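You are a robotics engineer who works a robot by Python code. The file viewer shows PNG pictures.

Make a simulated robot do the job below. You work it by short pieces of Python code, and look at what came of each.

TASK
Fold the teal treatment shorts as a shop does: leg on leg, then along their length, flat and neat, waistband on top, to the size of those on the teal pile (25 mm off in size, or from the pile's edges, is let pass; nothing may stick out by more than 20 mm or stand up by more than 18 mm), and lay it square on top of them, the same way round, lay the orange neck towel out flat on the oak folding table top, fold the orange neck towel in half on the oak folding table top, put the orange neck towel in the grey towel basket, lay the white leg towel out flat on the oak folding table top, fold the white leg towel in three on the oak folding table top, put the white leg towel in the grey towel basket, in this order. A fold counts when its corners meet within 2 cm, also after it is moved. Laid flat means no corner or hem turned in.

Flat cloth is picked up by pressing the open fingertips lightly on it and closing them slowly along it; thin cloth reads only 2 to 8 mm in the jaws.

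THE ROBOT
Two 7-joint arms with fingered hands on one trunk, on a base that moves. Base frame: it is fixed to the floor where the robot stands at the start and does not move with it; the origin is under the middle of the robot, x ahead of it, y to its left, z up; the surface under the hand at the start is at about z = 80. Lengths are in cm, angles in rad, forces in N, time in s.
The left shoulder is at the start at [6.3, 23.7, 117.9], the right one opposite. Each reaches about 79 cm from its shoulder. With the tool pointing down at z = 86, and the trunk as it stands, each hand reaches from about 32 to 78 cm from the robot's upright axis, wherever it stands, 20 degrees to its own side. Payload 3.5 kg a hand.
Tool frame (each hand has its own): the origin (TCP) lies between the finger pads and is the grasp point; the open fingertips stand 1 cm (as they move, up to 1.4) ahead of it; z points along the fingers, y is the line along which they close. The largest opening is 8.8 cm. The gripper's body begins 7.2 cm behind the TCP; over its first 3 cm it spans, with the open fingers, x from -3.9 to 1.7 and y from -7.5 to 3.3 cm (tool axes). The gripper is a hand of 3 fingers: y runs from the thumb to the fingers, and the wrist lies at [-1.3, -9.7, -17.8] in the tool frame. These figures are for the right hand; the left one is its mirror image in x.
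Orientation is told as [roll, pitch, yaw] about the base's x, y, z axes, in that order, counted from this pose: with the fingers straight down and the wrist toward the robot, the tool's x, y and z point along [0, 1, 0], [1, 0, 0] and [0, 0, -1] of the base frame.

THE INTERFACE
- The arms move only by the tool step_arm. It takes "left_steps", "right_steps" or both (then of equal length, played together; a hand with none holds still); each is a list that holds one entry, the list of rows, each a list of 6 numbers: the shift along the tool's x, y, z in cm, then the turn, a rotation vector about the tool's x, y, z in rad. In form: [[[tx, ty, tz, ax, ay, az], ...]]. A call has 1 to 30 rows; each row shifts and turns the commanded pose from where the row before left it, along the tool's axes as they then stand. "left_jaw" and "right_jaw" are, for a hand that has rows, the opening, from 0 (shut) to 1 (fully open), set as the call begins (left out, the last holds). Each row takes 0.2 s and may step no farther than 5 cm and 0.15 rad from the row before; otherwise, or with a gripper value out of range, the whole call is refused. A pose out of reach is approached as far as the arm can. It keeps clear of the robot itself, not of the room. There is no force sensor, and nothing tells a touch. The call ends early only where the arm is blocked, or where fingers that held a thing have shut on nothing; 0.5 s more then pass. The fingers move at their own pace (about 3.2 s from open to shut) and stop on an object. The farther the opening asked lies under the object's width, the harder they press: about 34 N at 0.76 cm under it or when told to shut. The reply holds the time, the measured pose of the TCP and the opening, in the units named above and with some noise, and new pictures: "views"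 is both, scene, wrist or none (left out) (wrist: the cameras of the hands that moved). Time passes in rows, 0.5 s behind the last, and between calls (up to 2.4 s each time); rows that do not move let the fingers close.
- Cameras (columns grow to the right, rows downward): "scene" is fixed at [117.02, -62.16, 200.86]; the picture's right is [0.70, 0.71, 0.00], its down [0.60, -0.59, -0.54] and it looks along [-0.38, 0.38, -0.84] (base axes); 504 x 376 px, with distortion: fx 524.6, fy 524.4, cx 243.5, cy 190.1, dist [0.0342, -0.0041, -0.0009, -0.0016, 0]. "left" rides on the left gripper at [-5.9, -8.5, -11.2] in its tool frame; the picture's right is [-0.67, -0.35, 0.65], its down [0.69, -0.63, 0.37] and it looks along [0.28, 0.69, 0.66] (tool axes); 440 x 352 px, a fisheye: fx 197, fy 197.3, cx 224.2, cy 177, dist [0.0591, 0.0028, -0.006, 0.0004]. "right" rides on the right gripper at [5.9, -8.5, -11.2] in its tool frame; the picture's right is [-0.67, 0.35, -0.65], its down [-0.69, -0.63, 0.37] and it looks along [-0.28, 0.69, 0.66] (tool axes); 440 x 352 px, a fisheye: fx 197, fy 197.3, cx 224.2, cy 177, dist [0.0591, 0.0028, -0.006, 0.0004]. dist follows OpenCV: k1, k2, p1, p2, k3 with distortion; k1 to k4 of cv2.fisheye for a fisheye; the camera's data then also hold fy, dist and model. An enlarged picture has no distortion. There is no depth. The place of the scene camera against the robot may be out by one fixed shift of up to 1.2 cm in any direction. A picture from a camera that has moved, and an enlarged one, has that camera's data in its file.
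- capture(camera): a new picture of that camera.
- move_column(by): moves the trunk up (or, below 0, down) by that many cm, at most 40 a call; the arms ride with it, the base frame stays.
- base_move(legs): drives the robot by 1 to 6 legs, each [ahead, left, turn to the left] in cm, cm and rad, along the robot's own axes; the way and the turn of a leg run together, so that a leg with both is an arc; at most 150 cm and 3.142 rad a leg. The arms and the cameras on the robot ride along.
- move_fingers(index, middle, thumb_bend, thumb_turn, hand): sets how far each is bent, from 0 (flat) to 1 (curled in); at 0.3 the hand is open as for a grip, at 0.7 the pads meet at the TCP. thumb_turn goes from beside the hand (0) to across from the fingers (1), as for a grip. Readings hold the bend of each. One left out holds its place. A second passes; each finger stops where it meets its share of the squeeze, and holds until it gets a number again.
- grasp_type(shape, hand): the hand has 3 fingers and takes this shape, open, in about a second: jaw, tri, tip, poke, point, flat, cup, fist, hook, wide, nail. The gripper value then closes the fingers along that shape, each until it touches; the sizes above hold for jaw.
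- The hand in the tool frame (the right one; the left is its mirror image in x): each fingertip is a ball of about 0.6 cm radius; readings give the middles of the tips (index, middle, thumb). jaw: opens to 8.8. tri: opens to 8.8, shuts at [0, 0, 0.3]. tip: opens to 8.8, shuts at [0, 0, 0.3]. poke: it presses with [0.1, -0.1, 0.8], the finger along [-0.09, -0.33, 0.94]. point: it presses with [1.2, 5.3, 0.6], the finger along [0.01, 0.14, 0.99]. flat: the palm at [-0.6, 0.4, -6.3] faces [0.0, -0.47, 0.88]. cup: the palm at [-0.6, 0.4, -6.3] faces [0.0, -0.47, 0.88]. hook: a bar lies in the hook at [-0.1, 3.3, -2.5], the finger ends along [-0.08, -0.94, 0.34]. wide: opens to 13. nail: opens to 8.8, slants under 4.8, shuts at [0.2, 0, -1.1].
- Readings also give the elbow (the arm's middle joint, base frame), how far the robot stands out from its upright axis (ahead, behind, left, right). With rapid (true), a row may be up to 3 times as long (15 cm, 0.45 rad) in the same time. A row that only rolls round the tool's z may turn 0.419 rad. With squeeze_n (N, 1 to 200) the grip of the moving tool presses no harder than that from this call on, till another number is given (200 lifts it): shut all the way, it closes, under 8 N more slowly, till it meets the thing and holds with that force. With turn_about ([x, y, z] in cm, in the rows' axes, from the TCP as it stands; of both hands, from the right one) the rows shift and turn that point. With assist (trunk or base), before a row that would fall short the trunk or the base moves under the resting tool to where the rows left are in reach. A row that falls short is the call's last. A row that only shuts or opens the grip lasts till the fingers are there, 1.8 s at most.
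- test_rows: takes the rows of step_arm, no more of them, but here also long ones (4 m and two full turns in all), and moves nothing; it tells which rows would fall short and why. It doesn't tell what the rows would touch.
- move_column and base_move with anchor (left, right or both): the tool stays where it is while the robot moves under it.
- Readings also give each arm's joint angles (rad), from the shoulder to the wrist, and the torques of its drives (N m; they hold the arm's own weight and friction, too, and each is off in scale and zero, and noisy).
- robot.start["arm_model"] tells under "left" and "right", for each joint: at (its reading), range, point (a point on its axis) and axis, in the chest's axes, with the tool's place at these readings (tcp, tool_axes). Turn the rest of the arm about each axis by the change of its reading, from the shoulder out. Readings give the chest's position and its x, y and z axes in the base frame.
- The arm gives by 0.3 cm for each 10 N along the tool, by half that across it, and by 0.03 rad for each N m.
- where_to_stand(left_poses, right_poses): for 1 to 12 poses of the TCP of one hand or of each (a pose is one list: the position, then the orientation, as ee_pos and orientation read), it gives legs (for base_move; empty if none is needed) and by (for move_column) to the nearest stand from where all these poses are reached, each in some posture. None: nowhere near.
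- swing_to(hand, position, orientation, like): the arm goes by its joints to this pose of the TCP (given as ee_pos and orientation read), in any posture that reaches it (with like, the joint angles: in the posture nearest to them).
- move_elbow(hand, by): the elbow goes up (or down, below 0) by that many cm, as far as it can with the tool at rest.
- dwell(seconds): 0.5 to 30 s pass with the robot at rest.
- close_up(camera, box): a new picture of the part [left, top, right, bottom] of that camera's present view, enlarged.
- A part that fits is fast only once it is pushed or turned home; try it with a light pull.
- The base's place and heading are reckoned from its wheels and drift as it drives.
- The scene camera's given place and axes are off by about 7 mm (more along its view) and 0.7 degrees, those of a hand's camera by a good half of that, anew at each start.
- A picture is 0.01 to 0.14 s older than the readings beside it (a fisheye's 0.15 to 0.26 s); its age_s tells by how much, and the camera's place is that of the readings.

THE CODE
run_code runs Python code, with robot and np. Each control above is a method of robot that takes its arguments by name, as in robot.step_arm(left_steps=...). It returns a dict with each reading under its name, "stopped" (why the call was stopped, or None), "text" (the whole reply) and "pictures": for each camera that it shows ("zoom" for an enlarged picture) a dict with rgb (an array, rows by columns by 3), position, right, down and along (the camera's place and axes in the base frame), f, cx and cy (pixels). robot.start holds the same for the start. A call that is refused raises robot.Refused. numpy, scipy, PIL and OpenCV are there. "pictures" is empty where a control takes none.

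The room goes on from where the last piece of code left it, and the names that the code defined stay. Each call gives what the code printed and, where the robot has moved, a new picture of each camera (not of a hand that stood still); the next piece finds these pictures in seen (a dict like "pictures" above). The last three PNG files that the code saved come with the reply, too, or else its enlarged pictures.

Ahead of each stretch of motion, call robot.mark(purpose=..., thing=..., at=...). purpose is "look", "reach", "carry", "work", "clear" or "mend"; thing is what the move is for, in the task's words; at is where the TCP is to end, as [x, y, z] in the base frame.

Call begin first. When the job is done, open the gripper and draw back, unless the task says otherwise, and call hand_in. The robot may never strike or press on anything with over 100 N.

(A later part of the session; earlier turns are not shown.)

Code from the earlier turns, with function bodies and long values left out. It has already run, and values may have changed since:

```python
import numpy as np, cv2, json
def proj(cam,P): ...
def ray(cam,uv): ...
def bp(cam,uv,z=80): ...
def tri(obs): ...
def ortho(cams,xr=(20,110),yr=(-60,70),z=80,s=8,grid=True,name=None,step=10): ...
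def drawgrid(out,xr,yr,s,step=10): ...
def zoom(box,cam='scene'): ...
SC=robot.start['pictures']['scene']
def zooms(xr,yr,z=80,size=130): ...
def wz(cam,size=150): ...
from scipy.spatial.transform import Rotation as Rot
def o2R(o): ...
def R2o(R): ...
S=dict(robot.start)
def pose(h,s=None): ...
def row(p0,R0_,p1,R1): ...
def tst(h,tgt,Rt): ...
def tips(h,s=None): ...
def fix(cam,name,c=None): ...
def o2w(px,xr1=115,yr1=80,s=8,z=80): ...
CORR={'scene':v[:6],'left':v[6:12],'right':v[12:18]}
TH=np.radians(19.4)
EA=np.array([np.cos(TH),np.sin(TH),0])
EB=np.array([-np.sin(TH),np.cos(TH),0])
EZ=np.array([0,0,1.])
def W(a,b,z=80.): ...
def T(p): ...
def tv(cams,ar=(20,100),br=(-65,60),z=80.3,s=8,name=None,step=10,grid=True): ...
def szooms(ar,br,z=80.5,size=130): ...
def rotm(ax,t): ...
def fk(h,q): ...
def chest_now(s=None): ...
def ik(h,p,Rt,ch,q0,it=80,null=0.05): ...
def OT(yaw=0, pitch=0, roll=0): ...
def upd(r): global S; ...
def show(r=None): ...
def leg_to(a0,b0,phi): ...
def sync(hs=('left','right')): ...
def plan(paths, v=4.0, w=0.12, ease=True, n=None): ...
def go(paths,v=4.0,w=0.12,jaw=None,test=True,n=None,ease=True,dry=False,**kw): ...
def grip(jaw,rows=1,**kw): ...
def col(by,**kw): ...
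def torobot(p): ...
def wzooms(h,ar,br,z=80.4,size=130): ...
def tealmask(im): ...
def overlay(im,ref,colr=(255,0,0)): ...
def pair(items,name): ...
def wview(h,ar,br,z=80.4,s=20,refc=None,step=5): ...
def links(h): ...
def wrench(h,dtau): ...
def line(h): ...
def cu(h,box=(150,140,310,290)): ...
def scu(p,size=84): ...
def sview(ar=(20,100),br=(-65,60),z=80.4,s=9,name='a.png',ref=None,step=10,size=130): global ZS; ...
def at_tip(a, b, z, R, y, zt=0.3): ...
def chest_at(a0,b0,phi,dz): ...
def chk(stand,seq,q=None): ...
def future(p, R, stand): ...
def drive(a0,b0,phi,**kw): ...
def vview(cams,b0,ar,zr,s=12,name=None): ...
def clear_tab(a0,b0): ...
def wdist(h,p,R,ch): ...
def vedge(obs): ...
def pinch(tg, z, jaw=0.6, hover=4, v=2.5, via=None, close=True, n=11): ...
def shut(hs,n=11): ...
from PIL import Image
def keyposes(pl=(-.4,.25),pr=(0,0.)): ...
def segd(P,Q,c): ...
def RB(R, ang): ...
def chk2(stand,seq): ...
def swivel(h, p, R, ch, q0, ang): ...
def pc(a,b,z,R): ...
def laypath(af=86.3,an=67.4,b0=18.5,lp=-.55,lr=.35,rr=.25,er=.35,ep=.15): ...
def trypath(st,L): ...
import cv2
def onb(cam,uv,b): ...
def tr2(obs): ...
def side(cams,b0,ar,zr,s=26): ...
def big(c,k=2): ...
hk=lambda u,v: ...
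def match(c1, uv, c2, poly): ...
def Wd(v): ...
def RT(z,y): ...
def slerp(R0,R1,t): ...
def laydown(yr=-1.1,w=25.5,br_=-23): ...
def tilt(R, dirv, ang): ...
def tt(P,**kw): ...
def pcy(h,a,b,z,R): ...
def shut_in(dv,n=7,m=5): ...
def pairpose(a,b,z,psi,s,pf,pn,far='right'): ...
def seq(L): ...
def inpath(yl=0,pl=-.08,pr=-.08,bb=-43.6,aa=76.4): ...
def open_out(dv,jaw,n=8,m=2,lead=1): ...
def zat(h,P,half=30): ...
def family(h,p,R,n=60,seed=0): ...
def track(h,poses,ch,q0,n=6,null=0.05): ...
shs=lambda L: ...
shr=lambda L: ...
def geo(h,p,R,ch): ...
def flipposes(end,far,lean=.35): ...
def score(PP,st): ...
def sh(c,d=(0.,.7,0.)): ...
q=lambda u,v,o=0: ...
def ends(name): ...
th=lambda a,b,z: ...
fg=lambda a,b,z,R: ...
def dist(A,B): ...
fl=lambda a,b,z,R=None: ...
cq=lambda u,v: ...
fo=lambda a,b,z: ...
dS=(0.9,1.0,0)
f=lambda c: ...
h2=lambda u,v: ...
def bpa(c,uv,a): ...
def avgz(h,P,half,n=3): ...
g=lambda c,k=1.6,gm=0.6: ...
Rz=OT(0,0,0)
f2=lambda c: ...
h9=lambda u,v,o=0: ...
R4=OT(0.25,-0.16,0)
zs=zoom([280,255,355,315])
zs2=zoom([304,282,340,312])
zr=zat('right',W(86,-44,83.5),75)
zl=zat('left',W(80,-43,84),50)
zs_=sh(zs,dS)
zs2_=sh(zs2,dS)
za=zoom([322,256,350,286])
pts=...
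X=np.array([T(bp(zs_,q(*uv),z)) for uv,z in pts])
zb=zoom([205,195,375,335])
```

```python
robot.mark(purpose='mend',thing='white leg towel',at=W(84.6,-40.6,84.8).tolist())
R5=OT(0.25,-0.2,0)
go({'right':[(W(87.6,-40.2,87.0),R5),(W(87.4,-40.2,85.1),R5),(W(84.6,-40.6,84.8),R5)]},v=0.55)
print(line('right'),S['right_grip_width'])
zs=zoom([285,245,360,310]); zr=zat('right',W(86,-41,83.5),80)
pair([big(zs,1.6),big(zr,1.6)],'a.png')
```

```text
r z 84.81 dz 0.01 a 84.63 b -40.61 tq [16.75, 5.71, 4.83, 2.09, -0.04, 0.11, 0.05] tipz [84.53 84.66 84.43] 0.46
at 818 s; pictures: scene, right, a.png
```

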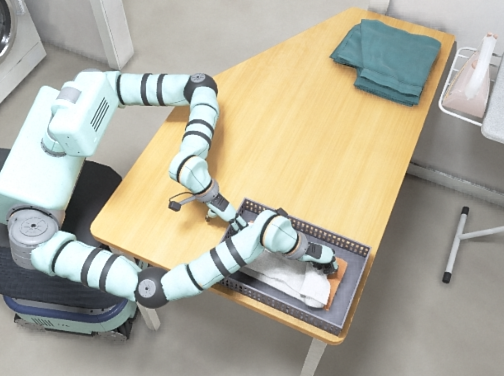

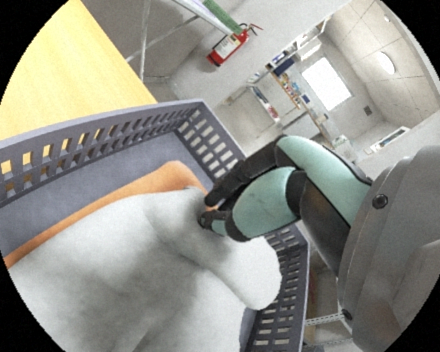

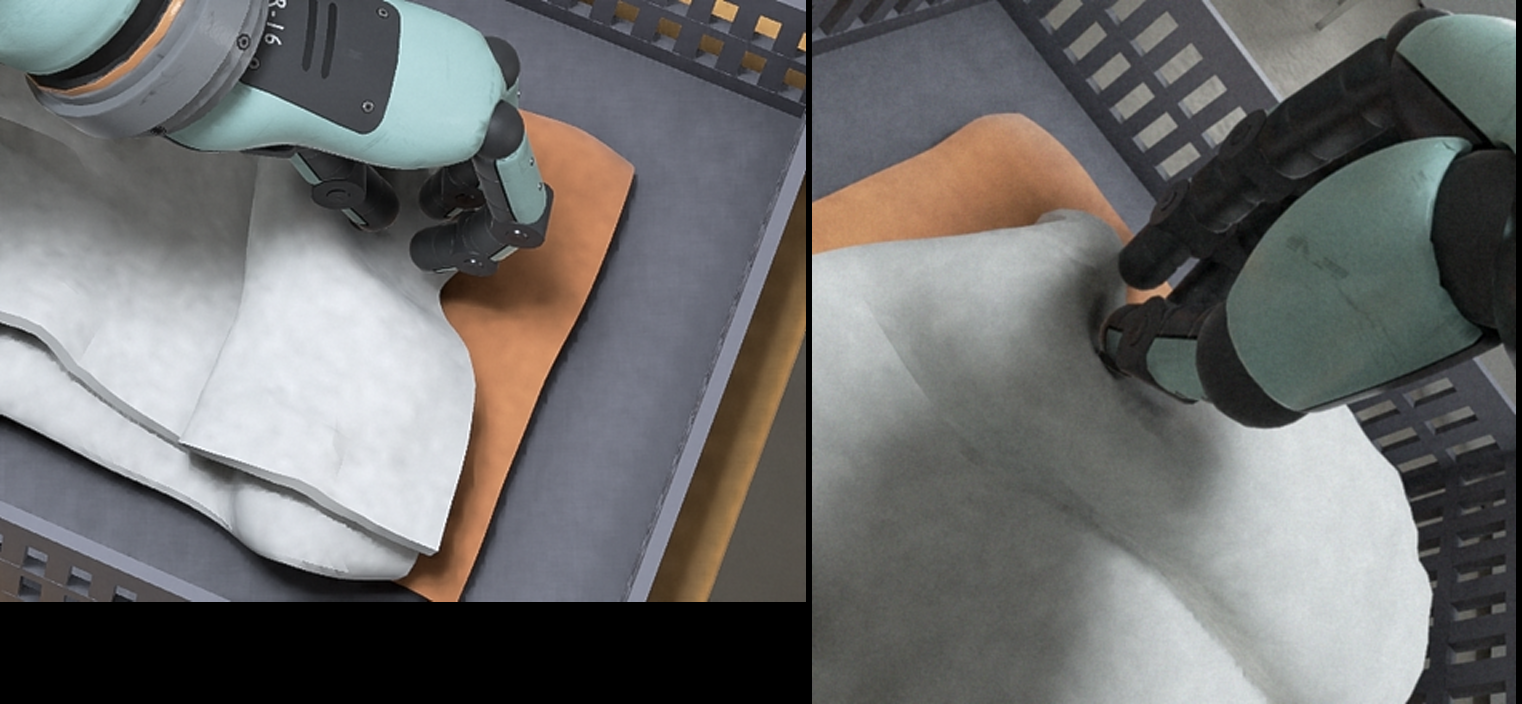

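```python
zr2=avgz('right',bp(zr,q(1085,240,812),83),26,3); zs2=zoom([314,258,346,288]); zl=zat('left',W(85,-39,84),30)
pair([g(zr2,1.6,0.8),g(zs2,1.6,0.8)],'a.png'); Image.fromarray(big(zl,1.6)).save('b.png')
for z in (82,83,84): print(T(bp(zr,q(1060,212,812),z)).round(1),T(bp(zr,q(1120,250,812),z)).round(1))
```

```text
[ 86.9 -37.7  82. ] [ 87.8 -39.4  82. ]
[ 85.7 -37.6  83. ] [ 86.6 -39.2  83. ]
[ 84.6 -37.6  84. ] [ 85.3 -39.1  84. ]
at 818 s; pictures: a.png, b.png
```

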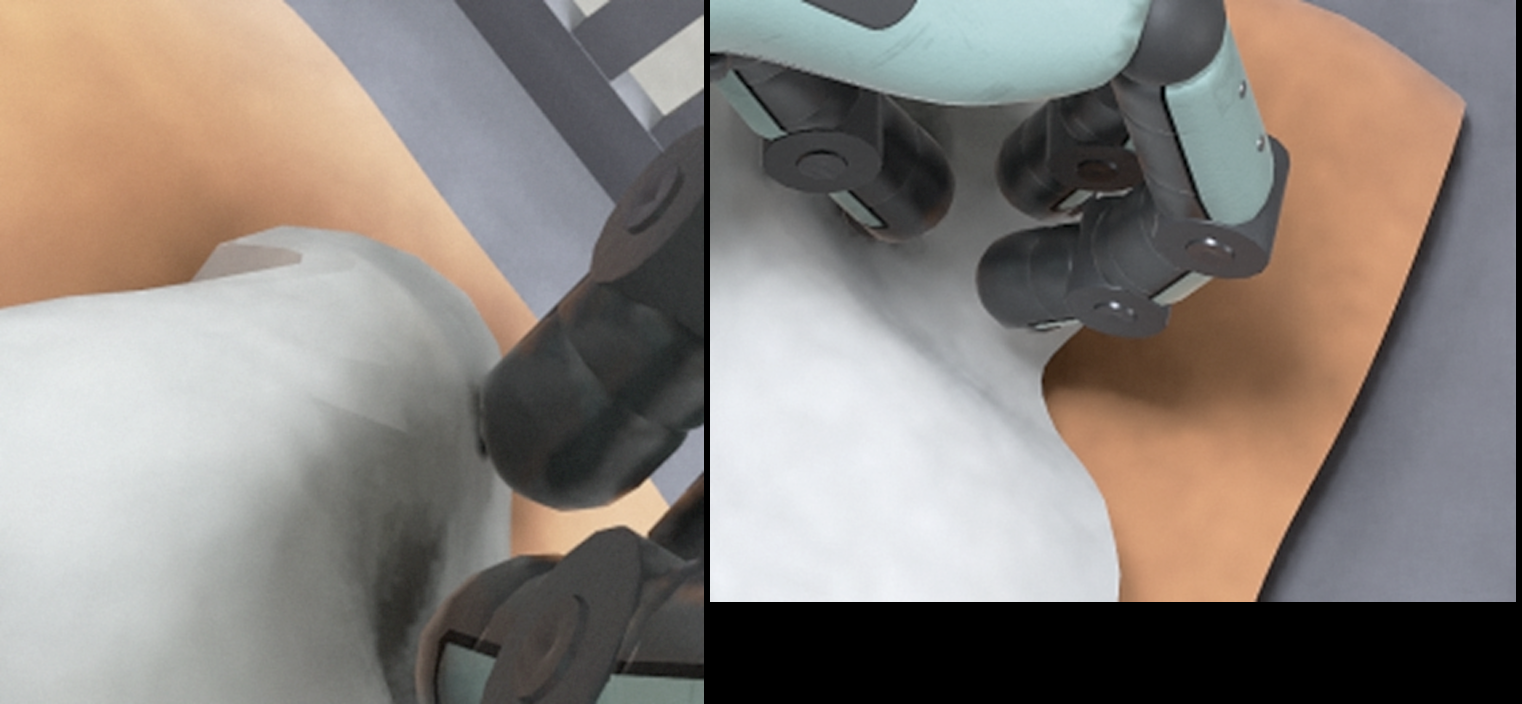

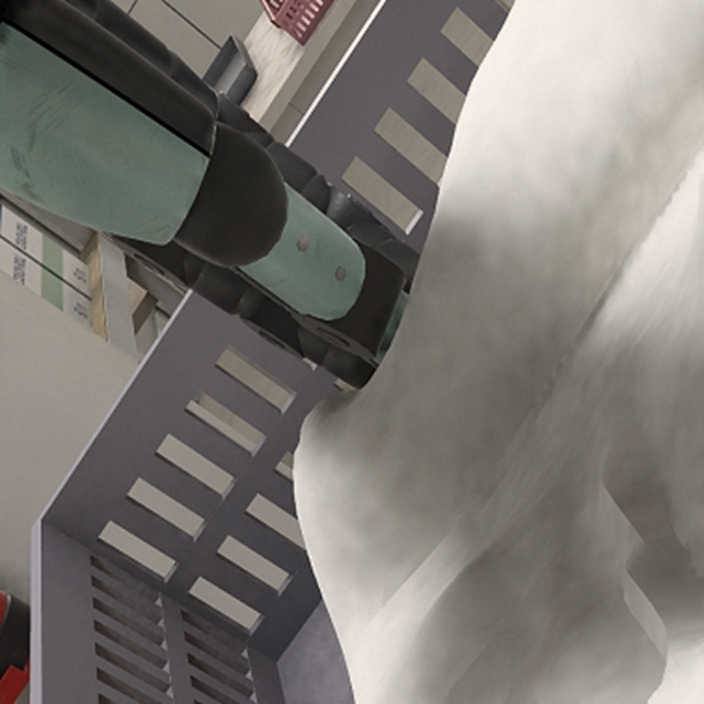

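```python
import linecache,re
keys=sorted([k for k in linecache.cache if re.fullmatch(r'code\d+',k)],key=lambda k:int(k[4:]))
print(len(keys),keys[0],keys[-1])
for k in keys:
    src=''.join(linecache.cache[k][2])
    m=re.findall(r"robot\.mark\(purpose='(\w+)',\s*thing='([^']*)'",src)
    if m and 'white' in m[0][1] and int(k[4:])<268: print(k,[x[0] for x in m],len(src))
```

```text
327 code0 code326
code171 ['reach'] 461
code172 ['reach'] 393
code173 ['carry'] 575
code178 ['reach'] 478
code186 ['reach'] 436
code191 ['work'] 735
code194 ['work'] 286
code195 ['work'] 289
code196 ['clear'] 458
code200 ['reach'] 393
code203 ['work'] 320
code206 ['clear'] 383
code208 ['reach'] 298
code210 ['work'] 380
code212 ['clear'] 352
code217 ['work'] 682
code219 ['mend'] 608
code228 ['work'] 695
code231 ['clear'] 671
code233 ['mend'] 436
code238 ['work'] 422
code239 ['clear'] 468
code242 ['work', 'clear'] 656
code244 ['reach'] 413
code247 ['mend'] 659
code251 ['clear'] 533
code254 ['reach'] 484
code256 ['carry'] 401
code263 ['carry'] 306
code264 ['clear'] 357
at 818 s; pictures: none, as the robot has not moved
```

```python
cs=robot.capture(camera='scene')['pictures']['scene']; cl=robot.capture(camera='left')['pictures']['left']; cr=robot.capture(camera='right')['pictures']['right']
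def floorgrid(c,k=2.2,ar=(-40,200),br=(-240,-60),st=20):
    im=big(c,k).copy()
    for a in range(ar[0],ar[1]+1,st):
        for b in range(br[0],br[1]+1,st):
            u=proj(c,W(a,b,0))*k
            if 0<u[0]<im.shape[1] and 0<u[1]<im.shape[0]:
                cv2.circle(im,(int(u[0]),int(u[1])),2,(255,0,0),-1)
                if a%40==0 and b%40==0: cv2.putText(im,'%d,%d'%(a,b),(int(u[0])+3,int(u[1])),0,0.38,(0,0,255),1)
    return im
Image.fromarray(floorgrid(cs)).save('a.png'); Image.fromarray(floorgrid(cr)).save('b.png'); Image.fromarray(floorgrid(cl)).save('c.png')
print(T(cs['position']))
```

```text
[ 89.72877948 -97.50021607 200.86      ]
at 818 s; pictures: a.png, b.png, c.png
```

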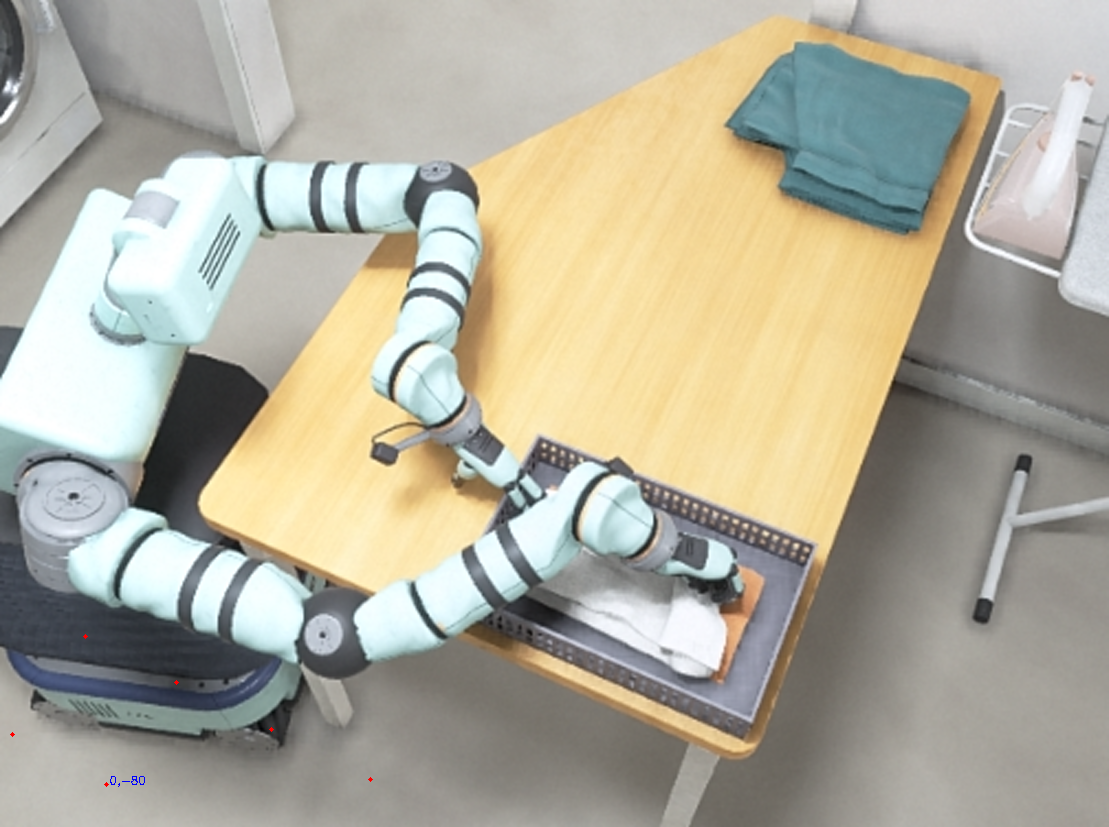

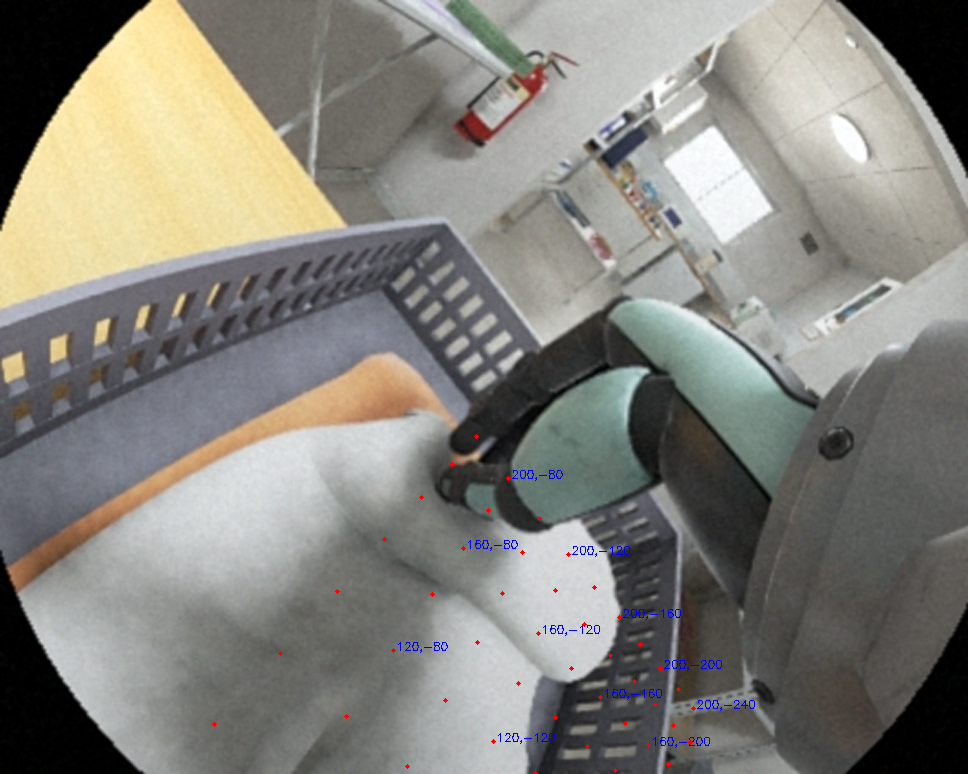

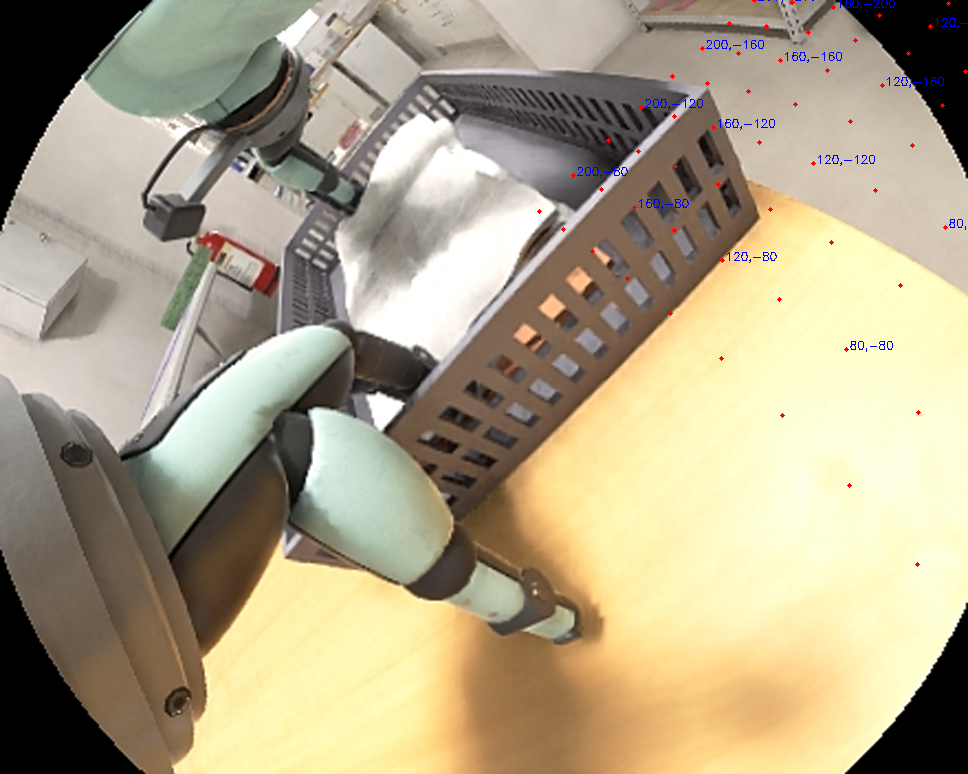

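```python
found={}
def scan(nm,o,d=0):
    if isinstance(o,dict):
        if 'rgb' in o and 'along' in o:
            if o.get('model')=='fisheye': found[id(o)]=(nm,o)
        elif d<3:
            for k,v in o.items(): scan(nm+'.'+str(k),v,d+1)
    elif isinstance(o,(list,tuple)) and d<3 and len(o)<50:
        for i,v in enumerate(o): scan(nm+'[%d]'%i,v,d+1)
for k,v in list(globals().items()):
    if k not in ('found',) and not k.startswith('__'): scan(k,v)
scan('start',robot.start)
L=[]
for nm,o in found.values():
    al=T(o['position']+np.array(o['along']))-T(o['position']); d=W(30,-115,0)-o['position']; d/=np.linalg.norm(d)
    L.append((float(np.degrees(np.arccos(d@o['along']))),nm,T(o['position']).round(),al.round(2),o))
L.sort(key=lambda x:x[0])
for x in L[:10]: print(round(x[0]),x[1],x[2],x[3])
for i,n in enumerate('abc'): Image.fromarray(floorgrid(L[i][4],ar=(-80,120))).save(n+'.png')
```

```text
32 start.pictures.right [ 24. -33. 115.] [ 0.56 -0.5  -0.66]
67 start.pictures.left [ 46. -11. 118.] [ 0.75  0.04 -0.66]
76 seen.left [ 50. -46.  94.] [ 0.7   0.28 -0.66]
76 cl [ 50. -46.  94.] [ 0.7   0.28 -0.66]
82 seen.right [ 73. -37.  94.] [ 0.86 -0.08 -0.51]
82 cr [ 73. -37.  94.] [ 0.86 -0.08 -0.51]
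at 818 s; pictures: a.png, b.png, c.png
```

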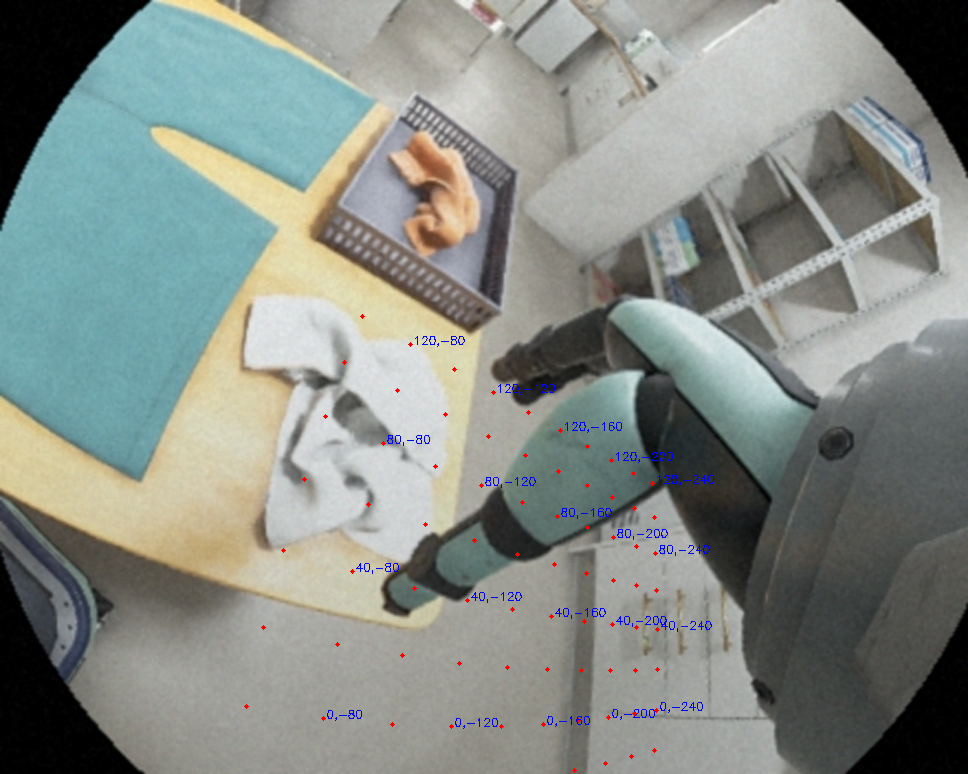

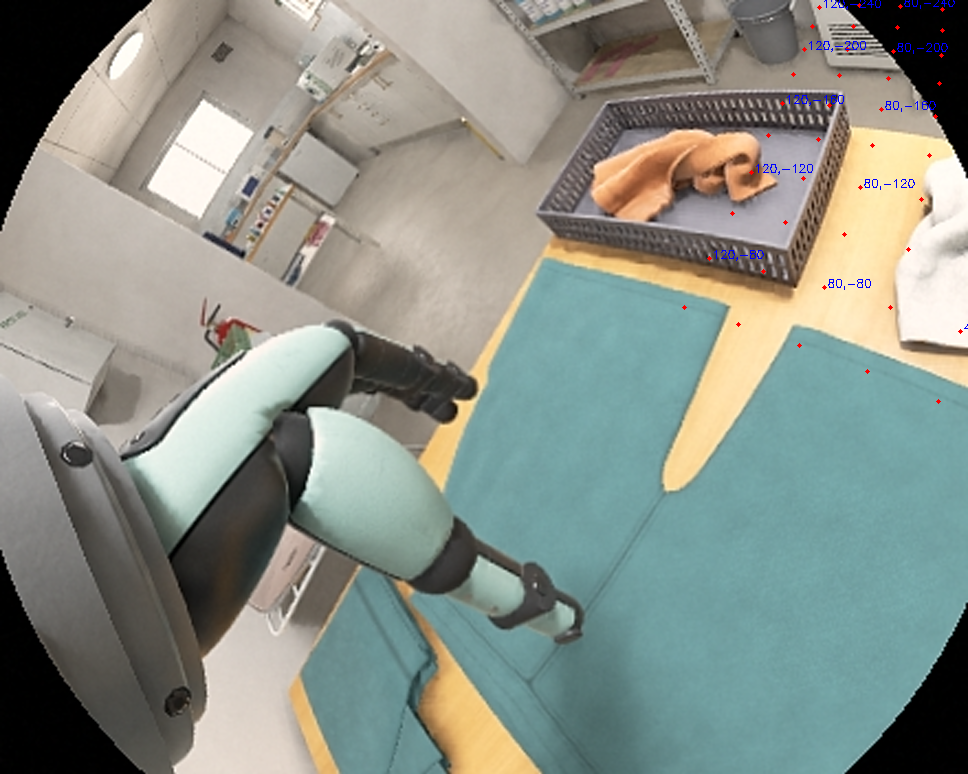

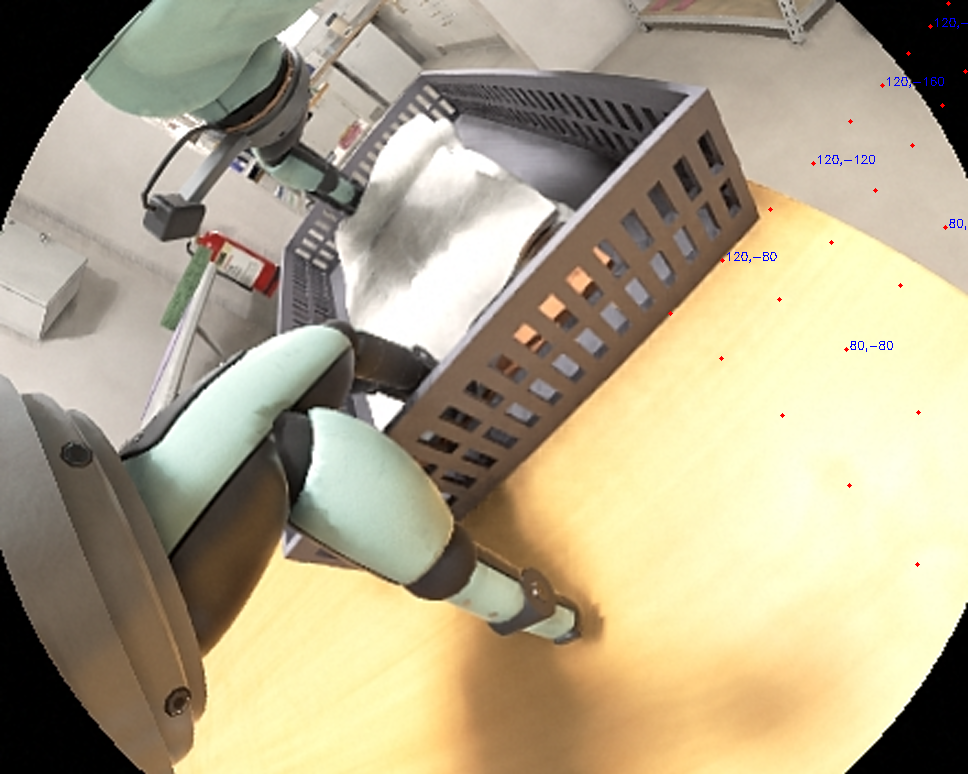

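```python
sync()
x0,y0,hd=S['robot x, y, heading']; B0=T(np.array([x0,y0,0])); ph=hd-TH
def rel(f,l,z): return W(B0[0]+f*np.cos(ph)-l*np.sin(ph),B0[1]+f*np.sin(ph)+l*np.cos(ph),z)
Rn=OT(ph,0,0)
robot.mark(purpose='clear',thing='white leg towel',at=rel(54,-11,95).round(1).tolist())
P={'left':[(W(57.9,-40.2,86),Rz),(W(57.0,-39.5,90.5),Rz),(W(52,-31,94),slerp(Rz,Rn,.6)),(rel(54,11,95),Rn)],
   'right':[(W(85,-40.6,87.5),R5),(W(83.5,-41,92),R5),(W(70,-44,95),slerp(R5,Rn,.6)),(rel(54,-11,95),Rn)]}
go(P,v=2.5,dry=True)
```

```text
TEST 19 every row is in reach
left fingertips at the last pose, as now bent (base frame): [[56.4, -3.9, 94.6], [55.6, -2.7, 94.4], [48.2, -9.6, 94.7]]
right fingertips at the last pose, as now bent (base frame): [[65.9, -23.1, 94.5], [66.8, -24.3, 94.6], [64.9, -24.5, 94.7]]
at 818 s; pictures: scene
```

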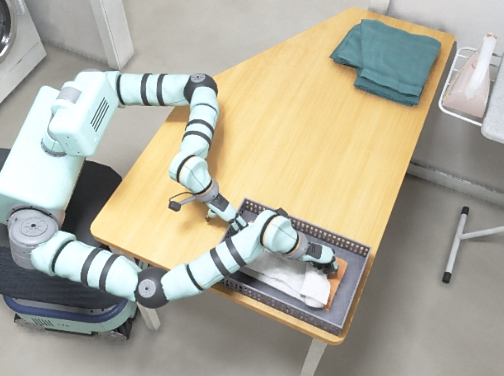

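```python
go(P,v=2.5,test=False); show()
zb=zoom([205,195,375,335]); Image.fromarray(big(zb,2)).save('a.png')
print(S['stands out'], S['trunk travel left (down, up)'])
```

```text
left T [ 47.02 -23.43  94.82] rpy [-0.002  0.004  0.315] w 8.28 q [2.37, 1.21, -1.17, 2.06, 2.2, -2.04, 2.06] elb [ 23.  -1. 106.]
right T [ 53.87 -44.3   94.87] rpy [-0.003  0.     0.319] w 0.19 q [2.2, 1.15, -0.95, 2.06, 2.27, -2.28, 2.19] elb [ 50. -75. 103.]
t 822.4 base [ -0.8 -50.7] 18.1 chest [25.03, -41.27, 92.31] pitch 0.474 travel [-3.1, 42.4] stopped None
[60.0, 26.0, 46.0, 46.0] [-3.1, 42.4]
at 822 s; pictures: scene, right, left, a.png
```

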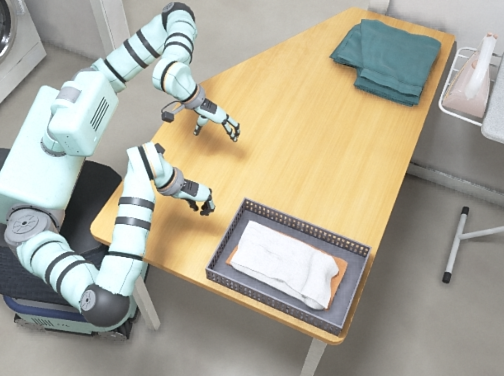

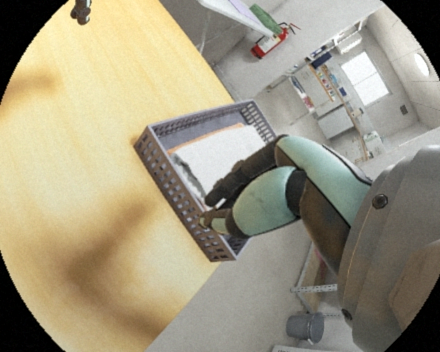

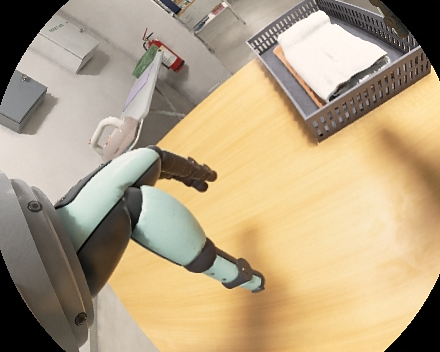

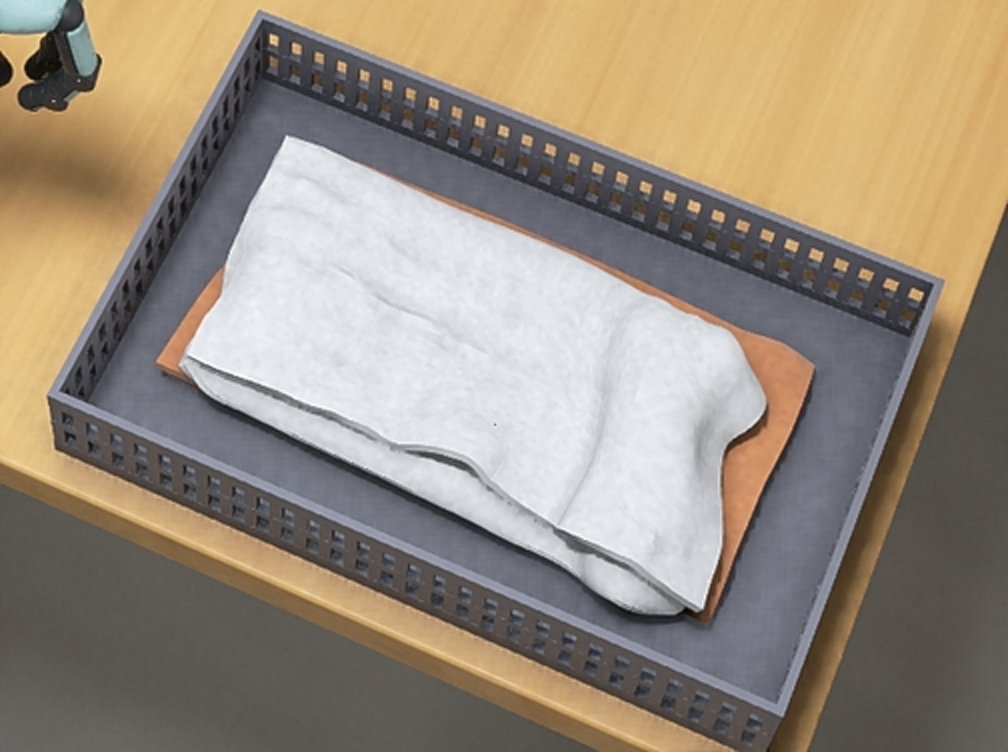

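```python
def legs_to(wps):
    x,y,hd=S['robot x, y, heading']; L=[]
    for a0,b0,phi in wps:
        d=W(a0,b0,0)[:2]-[x,y]; th=TH+np.radians(phi)-hd
        c,s_=np.cos(hd+th/2),np.sin(hd+th/2); e=np.array([c*d[0]+s_*d[1],-s_*d[0]+c*d[1]])/np.sinc(th/2/np.pi)
        L.append([float(e[0]),float(e[1]),float(th)]); x,y=W(a0,b0,0)[:2]; hd+=th
    return L
L=legs_to([(0,-85,22),(24,-110,55),(76,-105,90)]); print(np.round(L,2))
robot.mark(purpose='mend',thing='white leg towel',at=W(87,-51,95).round(1).tolist())
r=upd(robot.base_move(legs=L)); print(r['stopped']); sync(); show()
```

```text
[[-10.99 -32.55   0.07]
 [  3.26 -34.99   0.58]
 [ 20.73 -48.85   0.61]]
None
left T [ 67.51 -52.87  94.92] rpy [-0.003  0.002  1.56 ] w 8.28 q [2.37, 1.21, -1.17, 2.06, 2.2, -2.04, 2.06] elb [ 39. -68. 106.]
right T [ 89.52 -53.11  94.98] rpy [-0.004 -0.002  1.563] w 0.19 q [2.21, 1.15, -0.95, 2.06, 2.27, -2.28, 2.19] elb [117. -66. 103.]
t 829.5 base [  78.4 -106.8] 89.7 chest [105.5, -64.28, 92.33] pitch 0.473 travel [-3.1, 42.3] stopped None
at 829 s; pictures: scene, right, left
```

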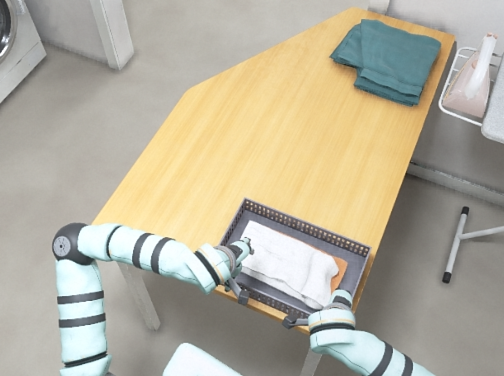

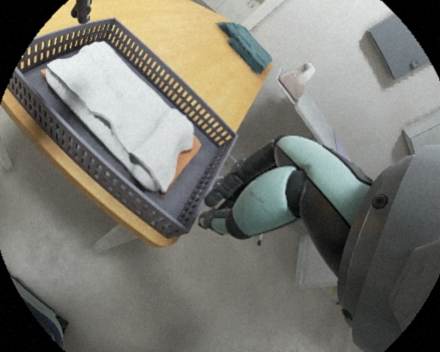

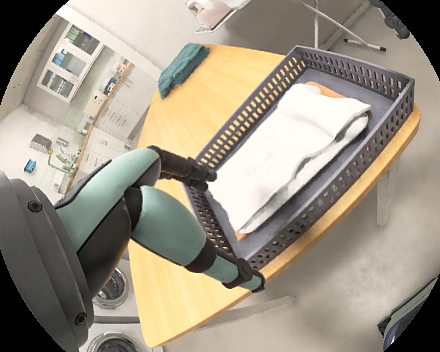

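```python
cs=robot.capture(camera='scene')['pictures']['scene']
zb_=sh(zb,dS); RIM=[T(bp(zb_,h2(*uv),86.4)) for uv in [(261,10),(946,281),(783,719),(47,398)]]; print(np.round(RIM,2))
cl=robot.capture(camera='left')['pictures']['left']; cr=robot.capture(camera='right')['pictures']['right']
def zpx(h,u,v,half=14): return zoom([max(0,u-half),max(0,v-half),min(439,u+half),min(351,v+half)],h)
ZL=[zpx('left',*uv) for uv in [(186,178),(296,46),(414,78),(252,272)]]
ZR=[zpx('right',*uv) for uv in [(114,19),(237,136),(181,226),(19,68)]]
Image.fromarray(np.vstack([np.hstack([cv2.resize(z_['rgb'],(400,400)) for z_ in Z]) for Z in (ZL,ZR)])).save('a.png')
print([z_['rgb'].shape for z_ in ZL+ZR])
```

```text
[[ 59.73 -31.94  86.4 ]
 [ 93.73 -31.45  86.4 ]
 [ 94.04 -53.57  86.4 ]
 [ 60.01 -54.14  86.4 ]]
[(440, 440, 3), (440, 440, 3), (440, 440, 3), (440, 440, 3), (440, 440, 3), (440, 440, 3), (440, 440, 3), (440, 440, 3)]
at 829 s; pictures: a.png
```

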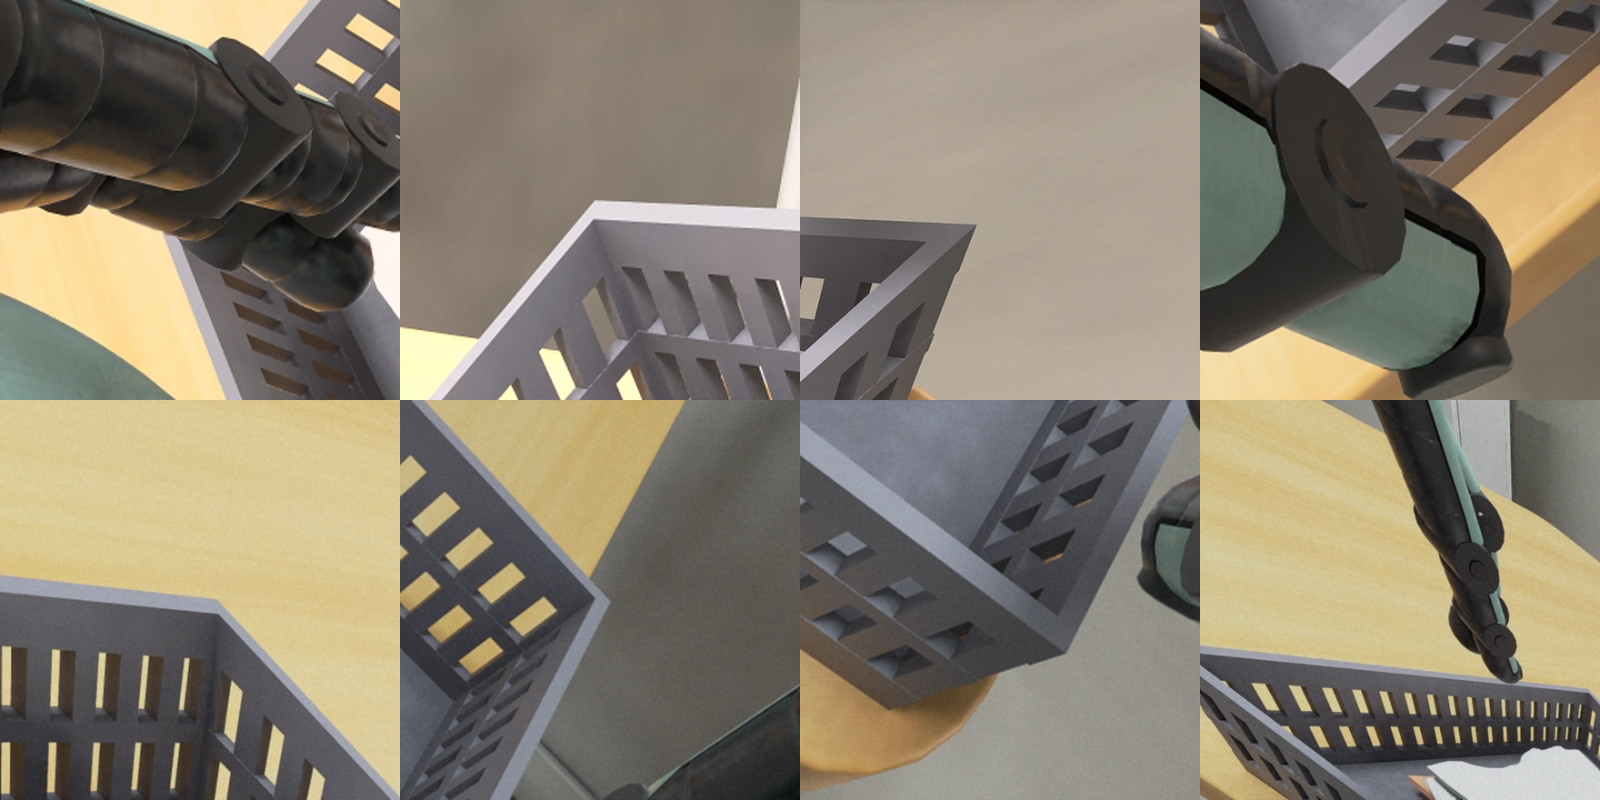

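```python
k_=1.1
o=lambda u,v,i,j:((u-400*i)*k_,(v-400*j)*k_)
print('c1',tr2([(ZL[1],o(596,201,1,0)),(ZR[1],o(609,601,1,1))]),T(bp(ZL[1],o(596,201,1,0),86.4)).round(2),T(bp(ZR[1],o(609,601,1,1),86.4)).round(2))
print('c2',tr2([(ZL[2],o(976,225,2,0)),(ZR[2],o(1065,654,2,1))]),T(bp(ZL[2],o(976,225,2,0),86.4)).round(2),T(bp(ZR[2],o(1065,654,2,1),86.4)).round(2))
print('c0',T(bp(ZR[0],o(218,601,0,1),86.4)).round(2))
zt=zoom([222,228,262,262]); zt2=zoom([322,280,362,314])
im1=big(zt,1.6); im2=big(zt2,1.6)
for im_,c,h in ((im1,zt,'left'),(im2,zt2,'right')):
    for p in tips(h):
        u=proj(sh(c,dS),p)*1.6; cv2.circle(im_,(int(u[0]),int(u[1])),5,(255,0,0),-1); print(h,u.round(),T(p).round(1))
pair([im1,im2],'a.png')
```

```text
c1 (array([ 90.9, -29.3,  86. ]), (array([0.08, 0.08]),)) [ 90.6  -29.83  86.4 ] [ 90.72 -30.13  86.4 ]
c2 (array([ 91.8, -51.6,  86. ]), (array([0.03, 0.03]),)) [ 91.45 -51.82  86.4 ] [ 91.67 -51.75  86.4 ]
c0 [ 57.78 -31.98  86.4 ]
left [503. 294.] [ 68.1 -47.8  94.8]
left [400. 267.] [ 66.6 -47.9  94.4]
left [101. 935.] [ 67.4 -57.9  94.9]
right [151. 371.] [ 89.  -52.3  94.5]
right [266. 416.] [ 90.5 -52.3  94.7]
right [136. 505.] [ 89.5 -54.   94.7]
at 829 s; pictures: a.png
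```

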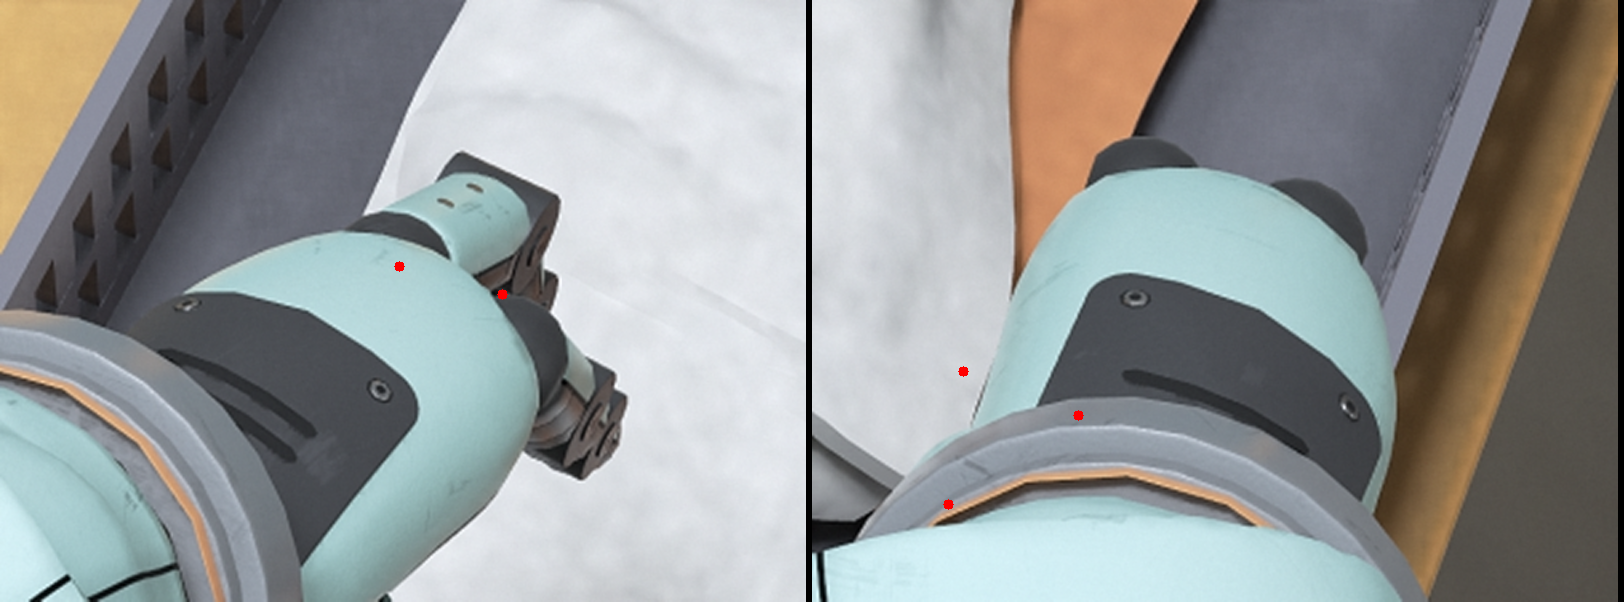

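```python
print({k:np.round(v,3) for k,v in CORR.items()})
FL=[fix(z_,'left') for z_ in ZL]; FR=[fix(z_,'right') for z_ in ZR]
c1=tri([(FL[1],o(596,201,1,0)),(FR[1],o(609,601,1,1))]); c2=tri([(FL[2],o(976,225,2,0)),(FR[2],o(1065,654,2,1))]); print(T(c1[0]).round(2),c1[1],T(c2[0]).round(2),c2[1])
zr_=(c1[0][2]+c2[0][2])/2
c0=bp(FR[0],o(218,601,0,1),zr_); print(T(c0).round(2))
Sx=np.array([bp(fix(zb,'scene'),h2(*uv),zr_) for uv in [(261,10),(946,281),(783,719),(47,398)]]); print(T(Sx).round(2))
A_=Sx[:3,:2]; B_=np.array([c0,c1[0],c2[0]])[:,:2]
ma,mb=A_.mean(0),B_.mean(0); Hm=(A_-ma).T@(B_-mb); ang=np.arctan2(Hm[0,1]-Hm[1,0],Hm[0,0]+Hm[1,1])
RD=Rot.from_rotvec([0,0,ang]).as_matrix(); tD=np.r_[mb-RD[:2,:2]@ma,0]
print(np.degrees(ang),tD,((Sx[:3]@RD.T+tD)[:,:2]-B_).round(2))
```

```text
{'scene': array([-0.388, -0.444,  0.187, -0.006,  0.005,  0.002]), 'left': array([ 0.287, -0.607,  0.027, -0.001,  0.01 , -0.002]), 'right': array([ 0.425, -0.016, -0.073, -0.001, -0.003,  0.001])}
[ 90.78 -30.8   87.05] [0.02 0.02] [ 91.74 -51.9   87.  ] [0.03 0.03]
[ 58.42 -32.41  87.03]
[[ 59.41 -33.56  87.03]
 [ 93.13 -33.12  87.03]
 [ 93.35 -55.05  87.03]
 [ 59.57 -55.54  87.03]]
2.054692288063268 [-2.63116133 -1.72599326  0.        ] [[-0.92 -0.07]
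 [ 0.31  0.41]
 [ 0.61 -0.34]]
at 829 s; pictures: none, as the robot has not moved
```

```python
zr_=86.35
obs=[(1,FL[1],o(596,201,1,0)),(1,FR[1],o(609,601,1,1)),(2,FL[2],o(976,225,2,0)),(2,FR[2],o(1065,654,2,1)),(0,FR[0],o(218,601,0,1))]
Sx=np.array([bp(fix(zb,'scene'),h2(*uv),zr_) for uv in [(261,10),(946,281),(783,719),(47,398)]]); print(T(Sx).round(2))
B_=np.array([bp(c,uv,zr_) for i,c,uv in obs]); print(T(B_).round(2)); B_=B_[:,:2]; A_=np.array([Sx[i][:2] for i,c,uv in obs])
w_=np.array([1,1,1,1,2.])[:,None]; ma,mb=(A_*w_).sum(0)/6,(B_*w_).sum(0)/6; Hm=((A_-ma)*w_).T@(B_-mb); ang=np.arctan2(Hm[0,1]-Hm[1,0],Hm[0,0]+Hm[1,1])
RD=Rot.from_rotvec([0,0,ang]).as_matrix(); tD=np.r_[mb-RD[:2,:2]@ma,0]
print(np.degrees(ang),tD,(A_@RD[:2,:2].T+tD[:2]-B_).round(2))
```

```text
[[ 59.24 -33.18  86.35]
 [ 93.16 -32.74  86.35]
 [ 93.37 -54.8   86.35]
 [ 59.4  -55.29  86.35]]
[[ 91.38 -29.73  86.35]
 [ 91.04 -29.65  86.35]
 [ 92.33 -51.62  86.35]
 [ 92.02 -51.54  86.35]
 [ 57.53 -31.39  86.35]]
2.0994126871603127 [-2.75048906 -1.32832585  0.        ] [[-0.14  0.04]
 [ 0.2   0.08]
 [-0.02 -0.08]
 [ 0.3  -0.05]
 [-0.16  0.  ]]
at 829 s; pictures: none, as the robot has not moved
```

```python
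EA0,EB0,TH0=EA.copy(),EB.copy(),TH
def setdrift(ang_,t_):
    global EA,EB,TH,ORG,RD,tD
    RD=Rot.from_rotvec([0,0,ang_]).as_matrix(); tD=np.array(t_,float); EA=RD@EA0; EB=RD@EB0; TH=TH0+ang_; ORG=tD.copy()
def W(a,b,z=80.): return ORG+a*EA+b*EB+z*EZ
def Tv(p): p=np.asarray(p); return np.stack([p@EA,p@EB,p[...,2]],-1)
def T(p): return Tv(np.asarray(p)-ORG)
setdrift(ang,tD)
_fix0=fix
def fix(cam,name,c=None):
    if cam.get('fixed'): return cam
    d=_fix0(cam,name,c); d['fixed']=True
    if name=='scene':
        d['position']=RD@d['position']+tD
        for k in('right','down','along'): d[k]=RD@d[k]
    return d
def zoom(box,cam='scene'): return fix(robot.close_up(camera=cam,box=[int(b) for b in box])['pictures']['zoom'],cam)
def tv(cams,ar=(20,100),br=(-65,60),z=80.3,s=8,name=None,step=10,grid=True):
    if isinstance(cams,dict): cams=[cams]
    cs=[]
    for c in cams:
        d=dict(c); d['position']=T(c['position'])
        for k in('right','down','along'): d[k]=Tv(c[k])
        cs.append(d)
    return ortho(cs,ar,br,z,s,grid,name,step)
def sat(P,half=20):
    u=proj(fix(SC,'scene'),P); return zoom([max(0,u[0]-half*1.34),max(0,u[1]-half),min(503,u[0]+half*1.34),min(375,u[1]+half)])
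show()
zl=zat('left',W(76,-45,83),85); zr=zat('right',W(76,-45,83),85)
pair([big(zl,2),big(zr,2)],'a.png')
```

```text
left T [ 68.58 -55.08  94.92] rpy [-0.003  0.002  1.524] w 8.28 q [2.37, 1.21, -1.17, 2.06, 2.2, -2.04, 2.06] elb [ 39. -69. 106.]
right T [ 90.56 -56.13  94.98] rpy [-0.004 -0.002  1.527] w 0.19 q [2.21, 1.15, -0.95, 2.06, 2.27, -2.28, 2.19] elb [118. -70. 103.]
t 829.5 base [  77.5 -109.3] 87.6 chest [105.5, -64.28, 92.33] pitch 0.473 travel [-3.1, 42.3] stopped None
at 829 s; pictures: a.png
```

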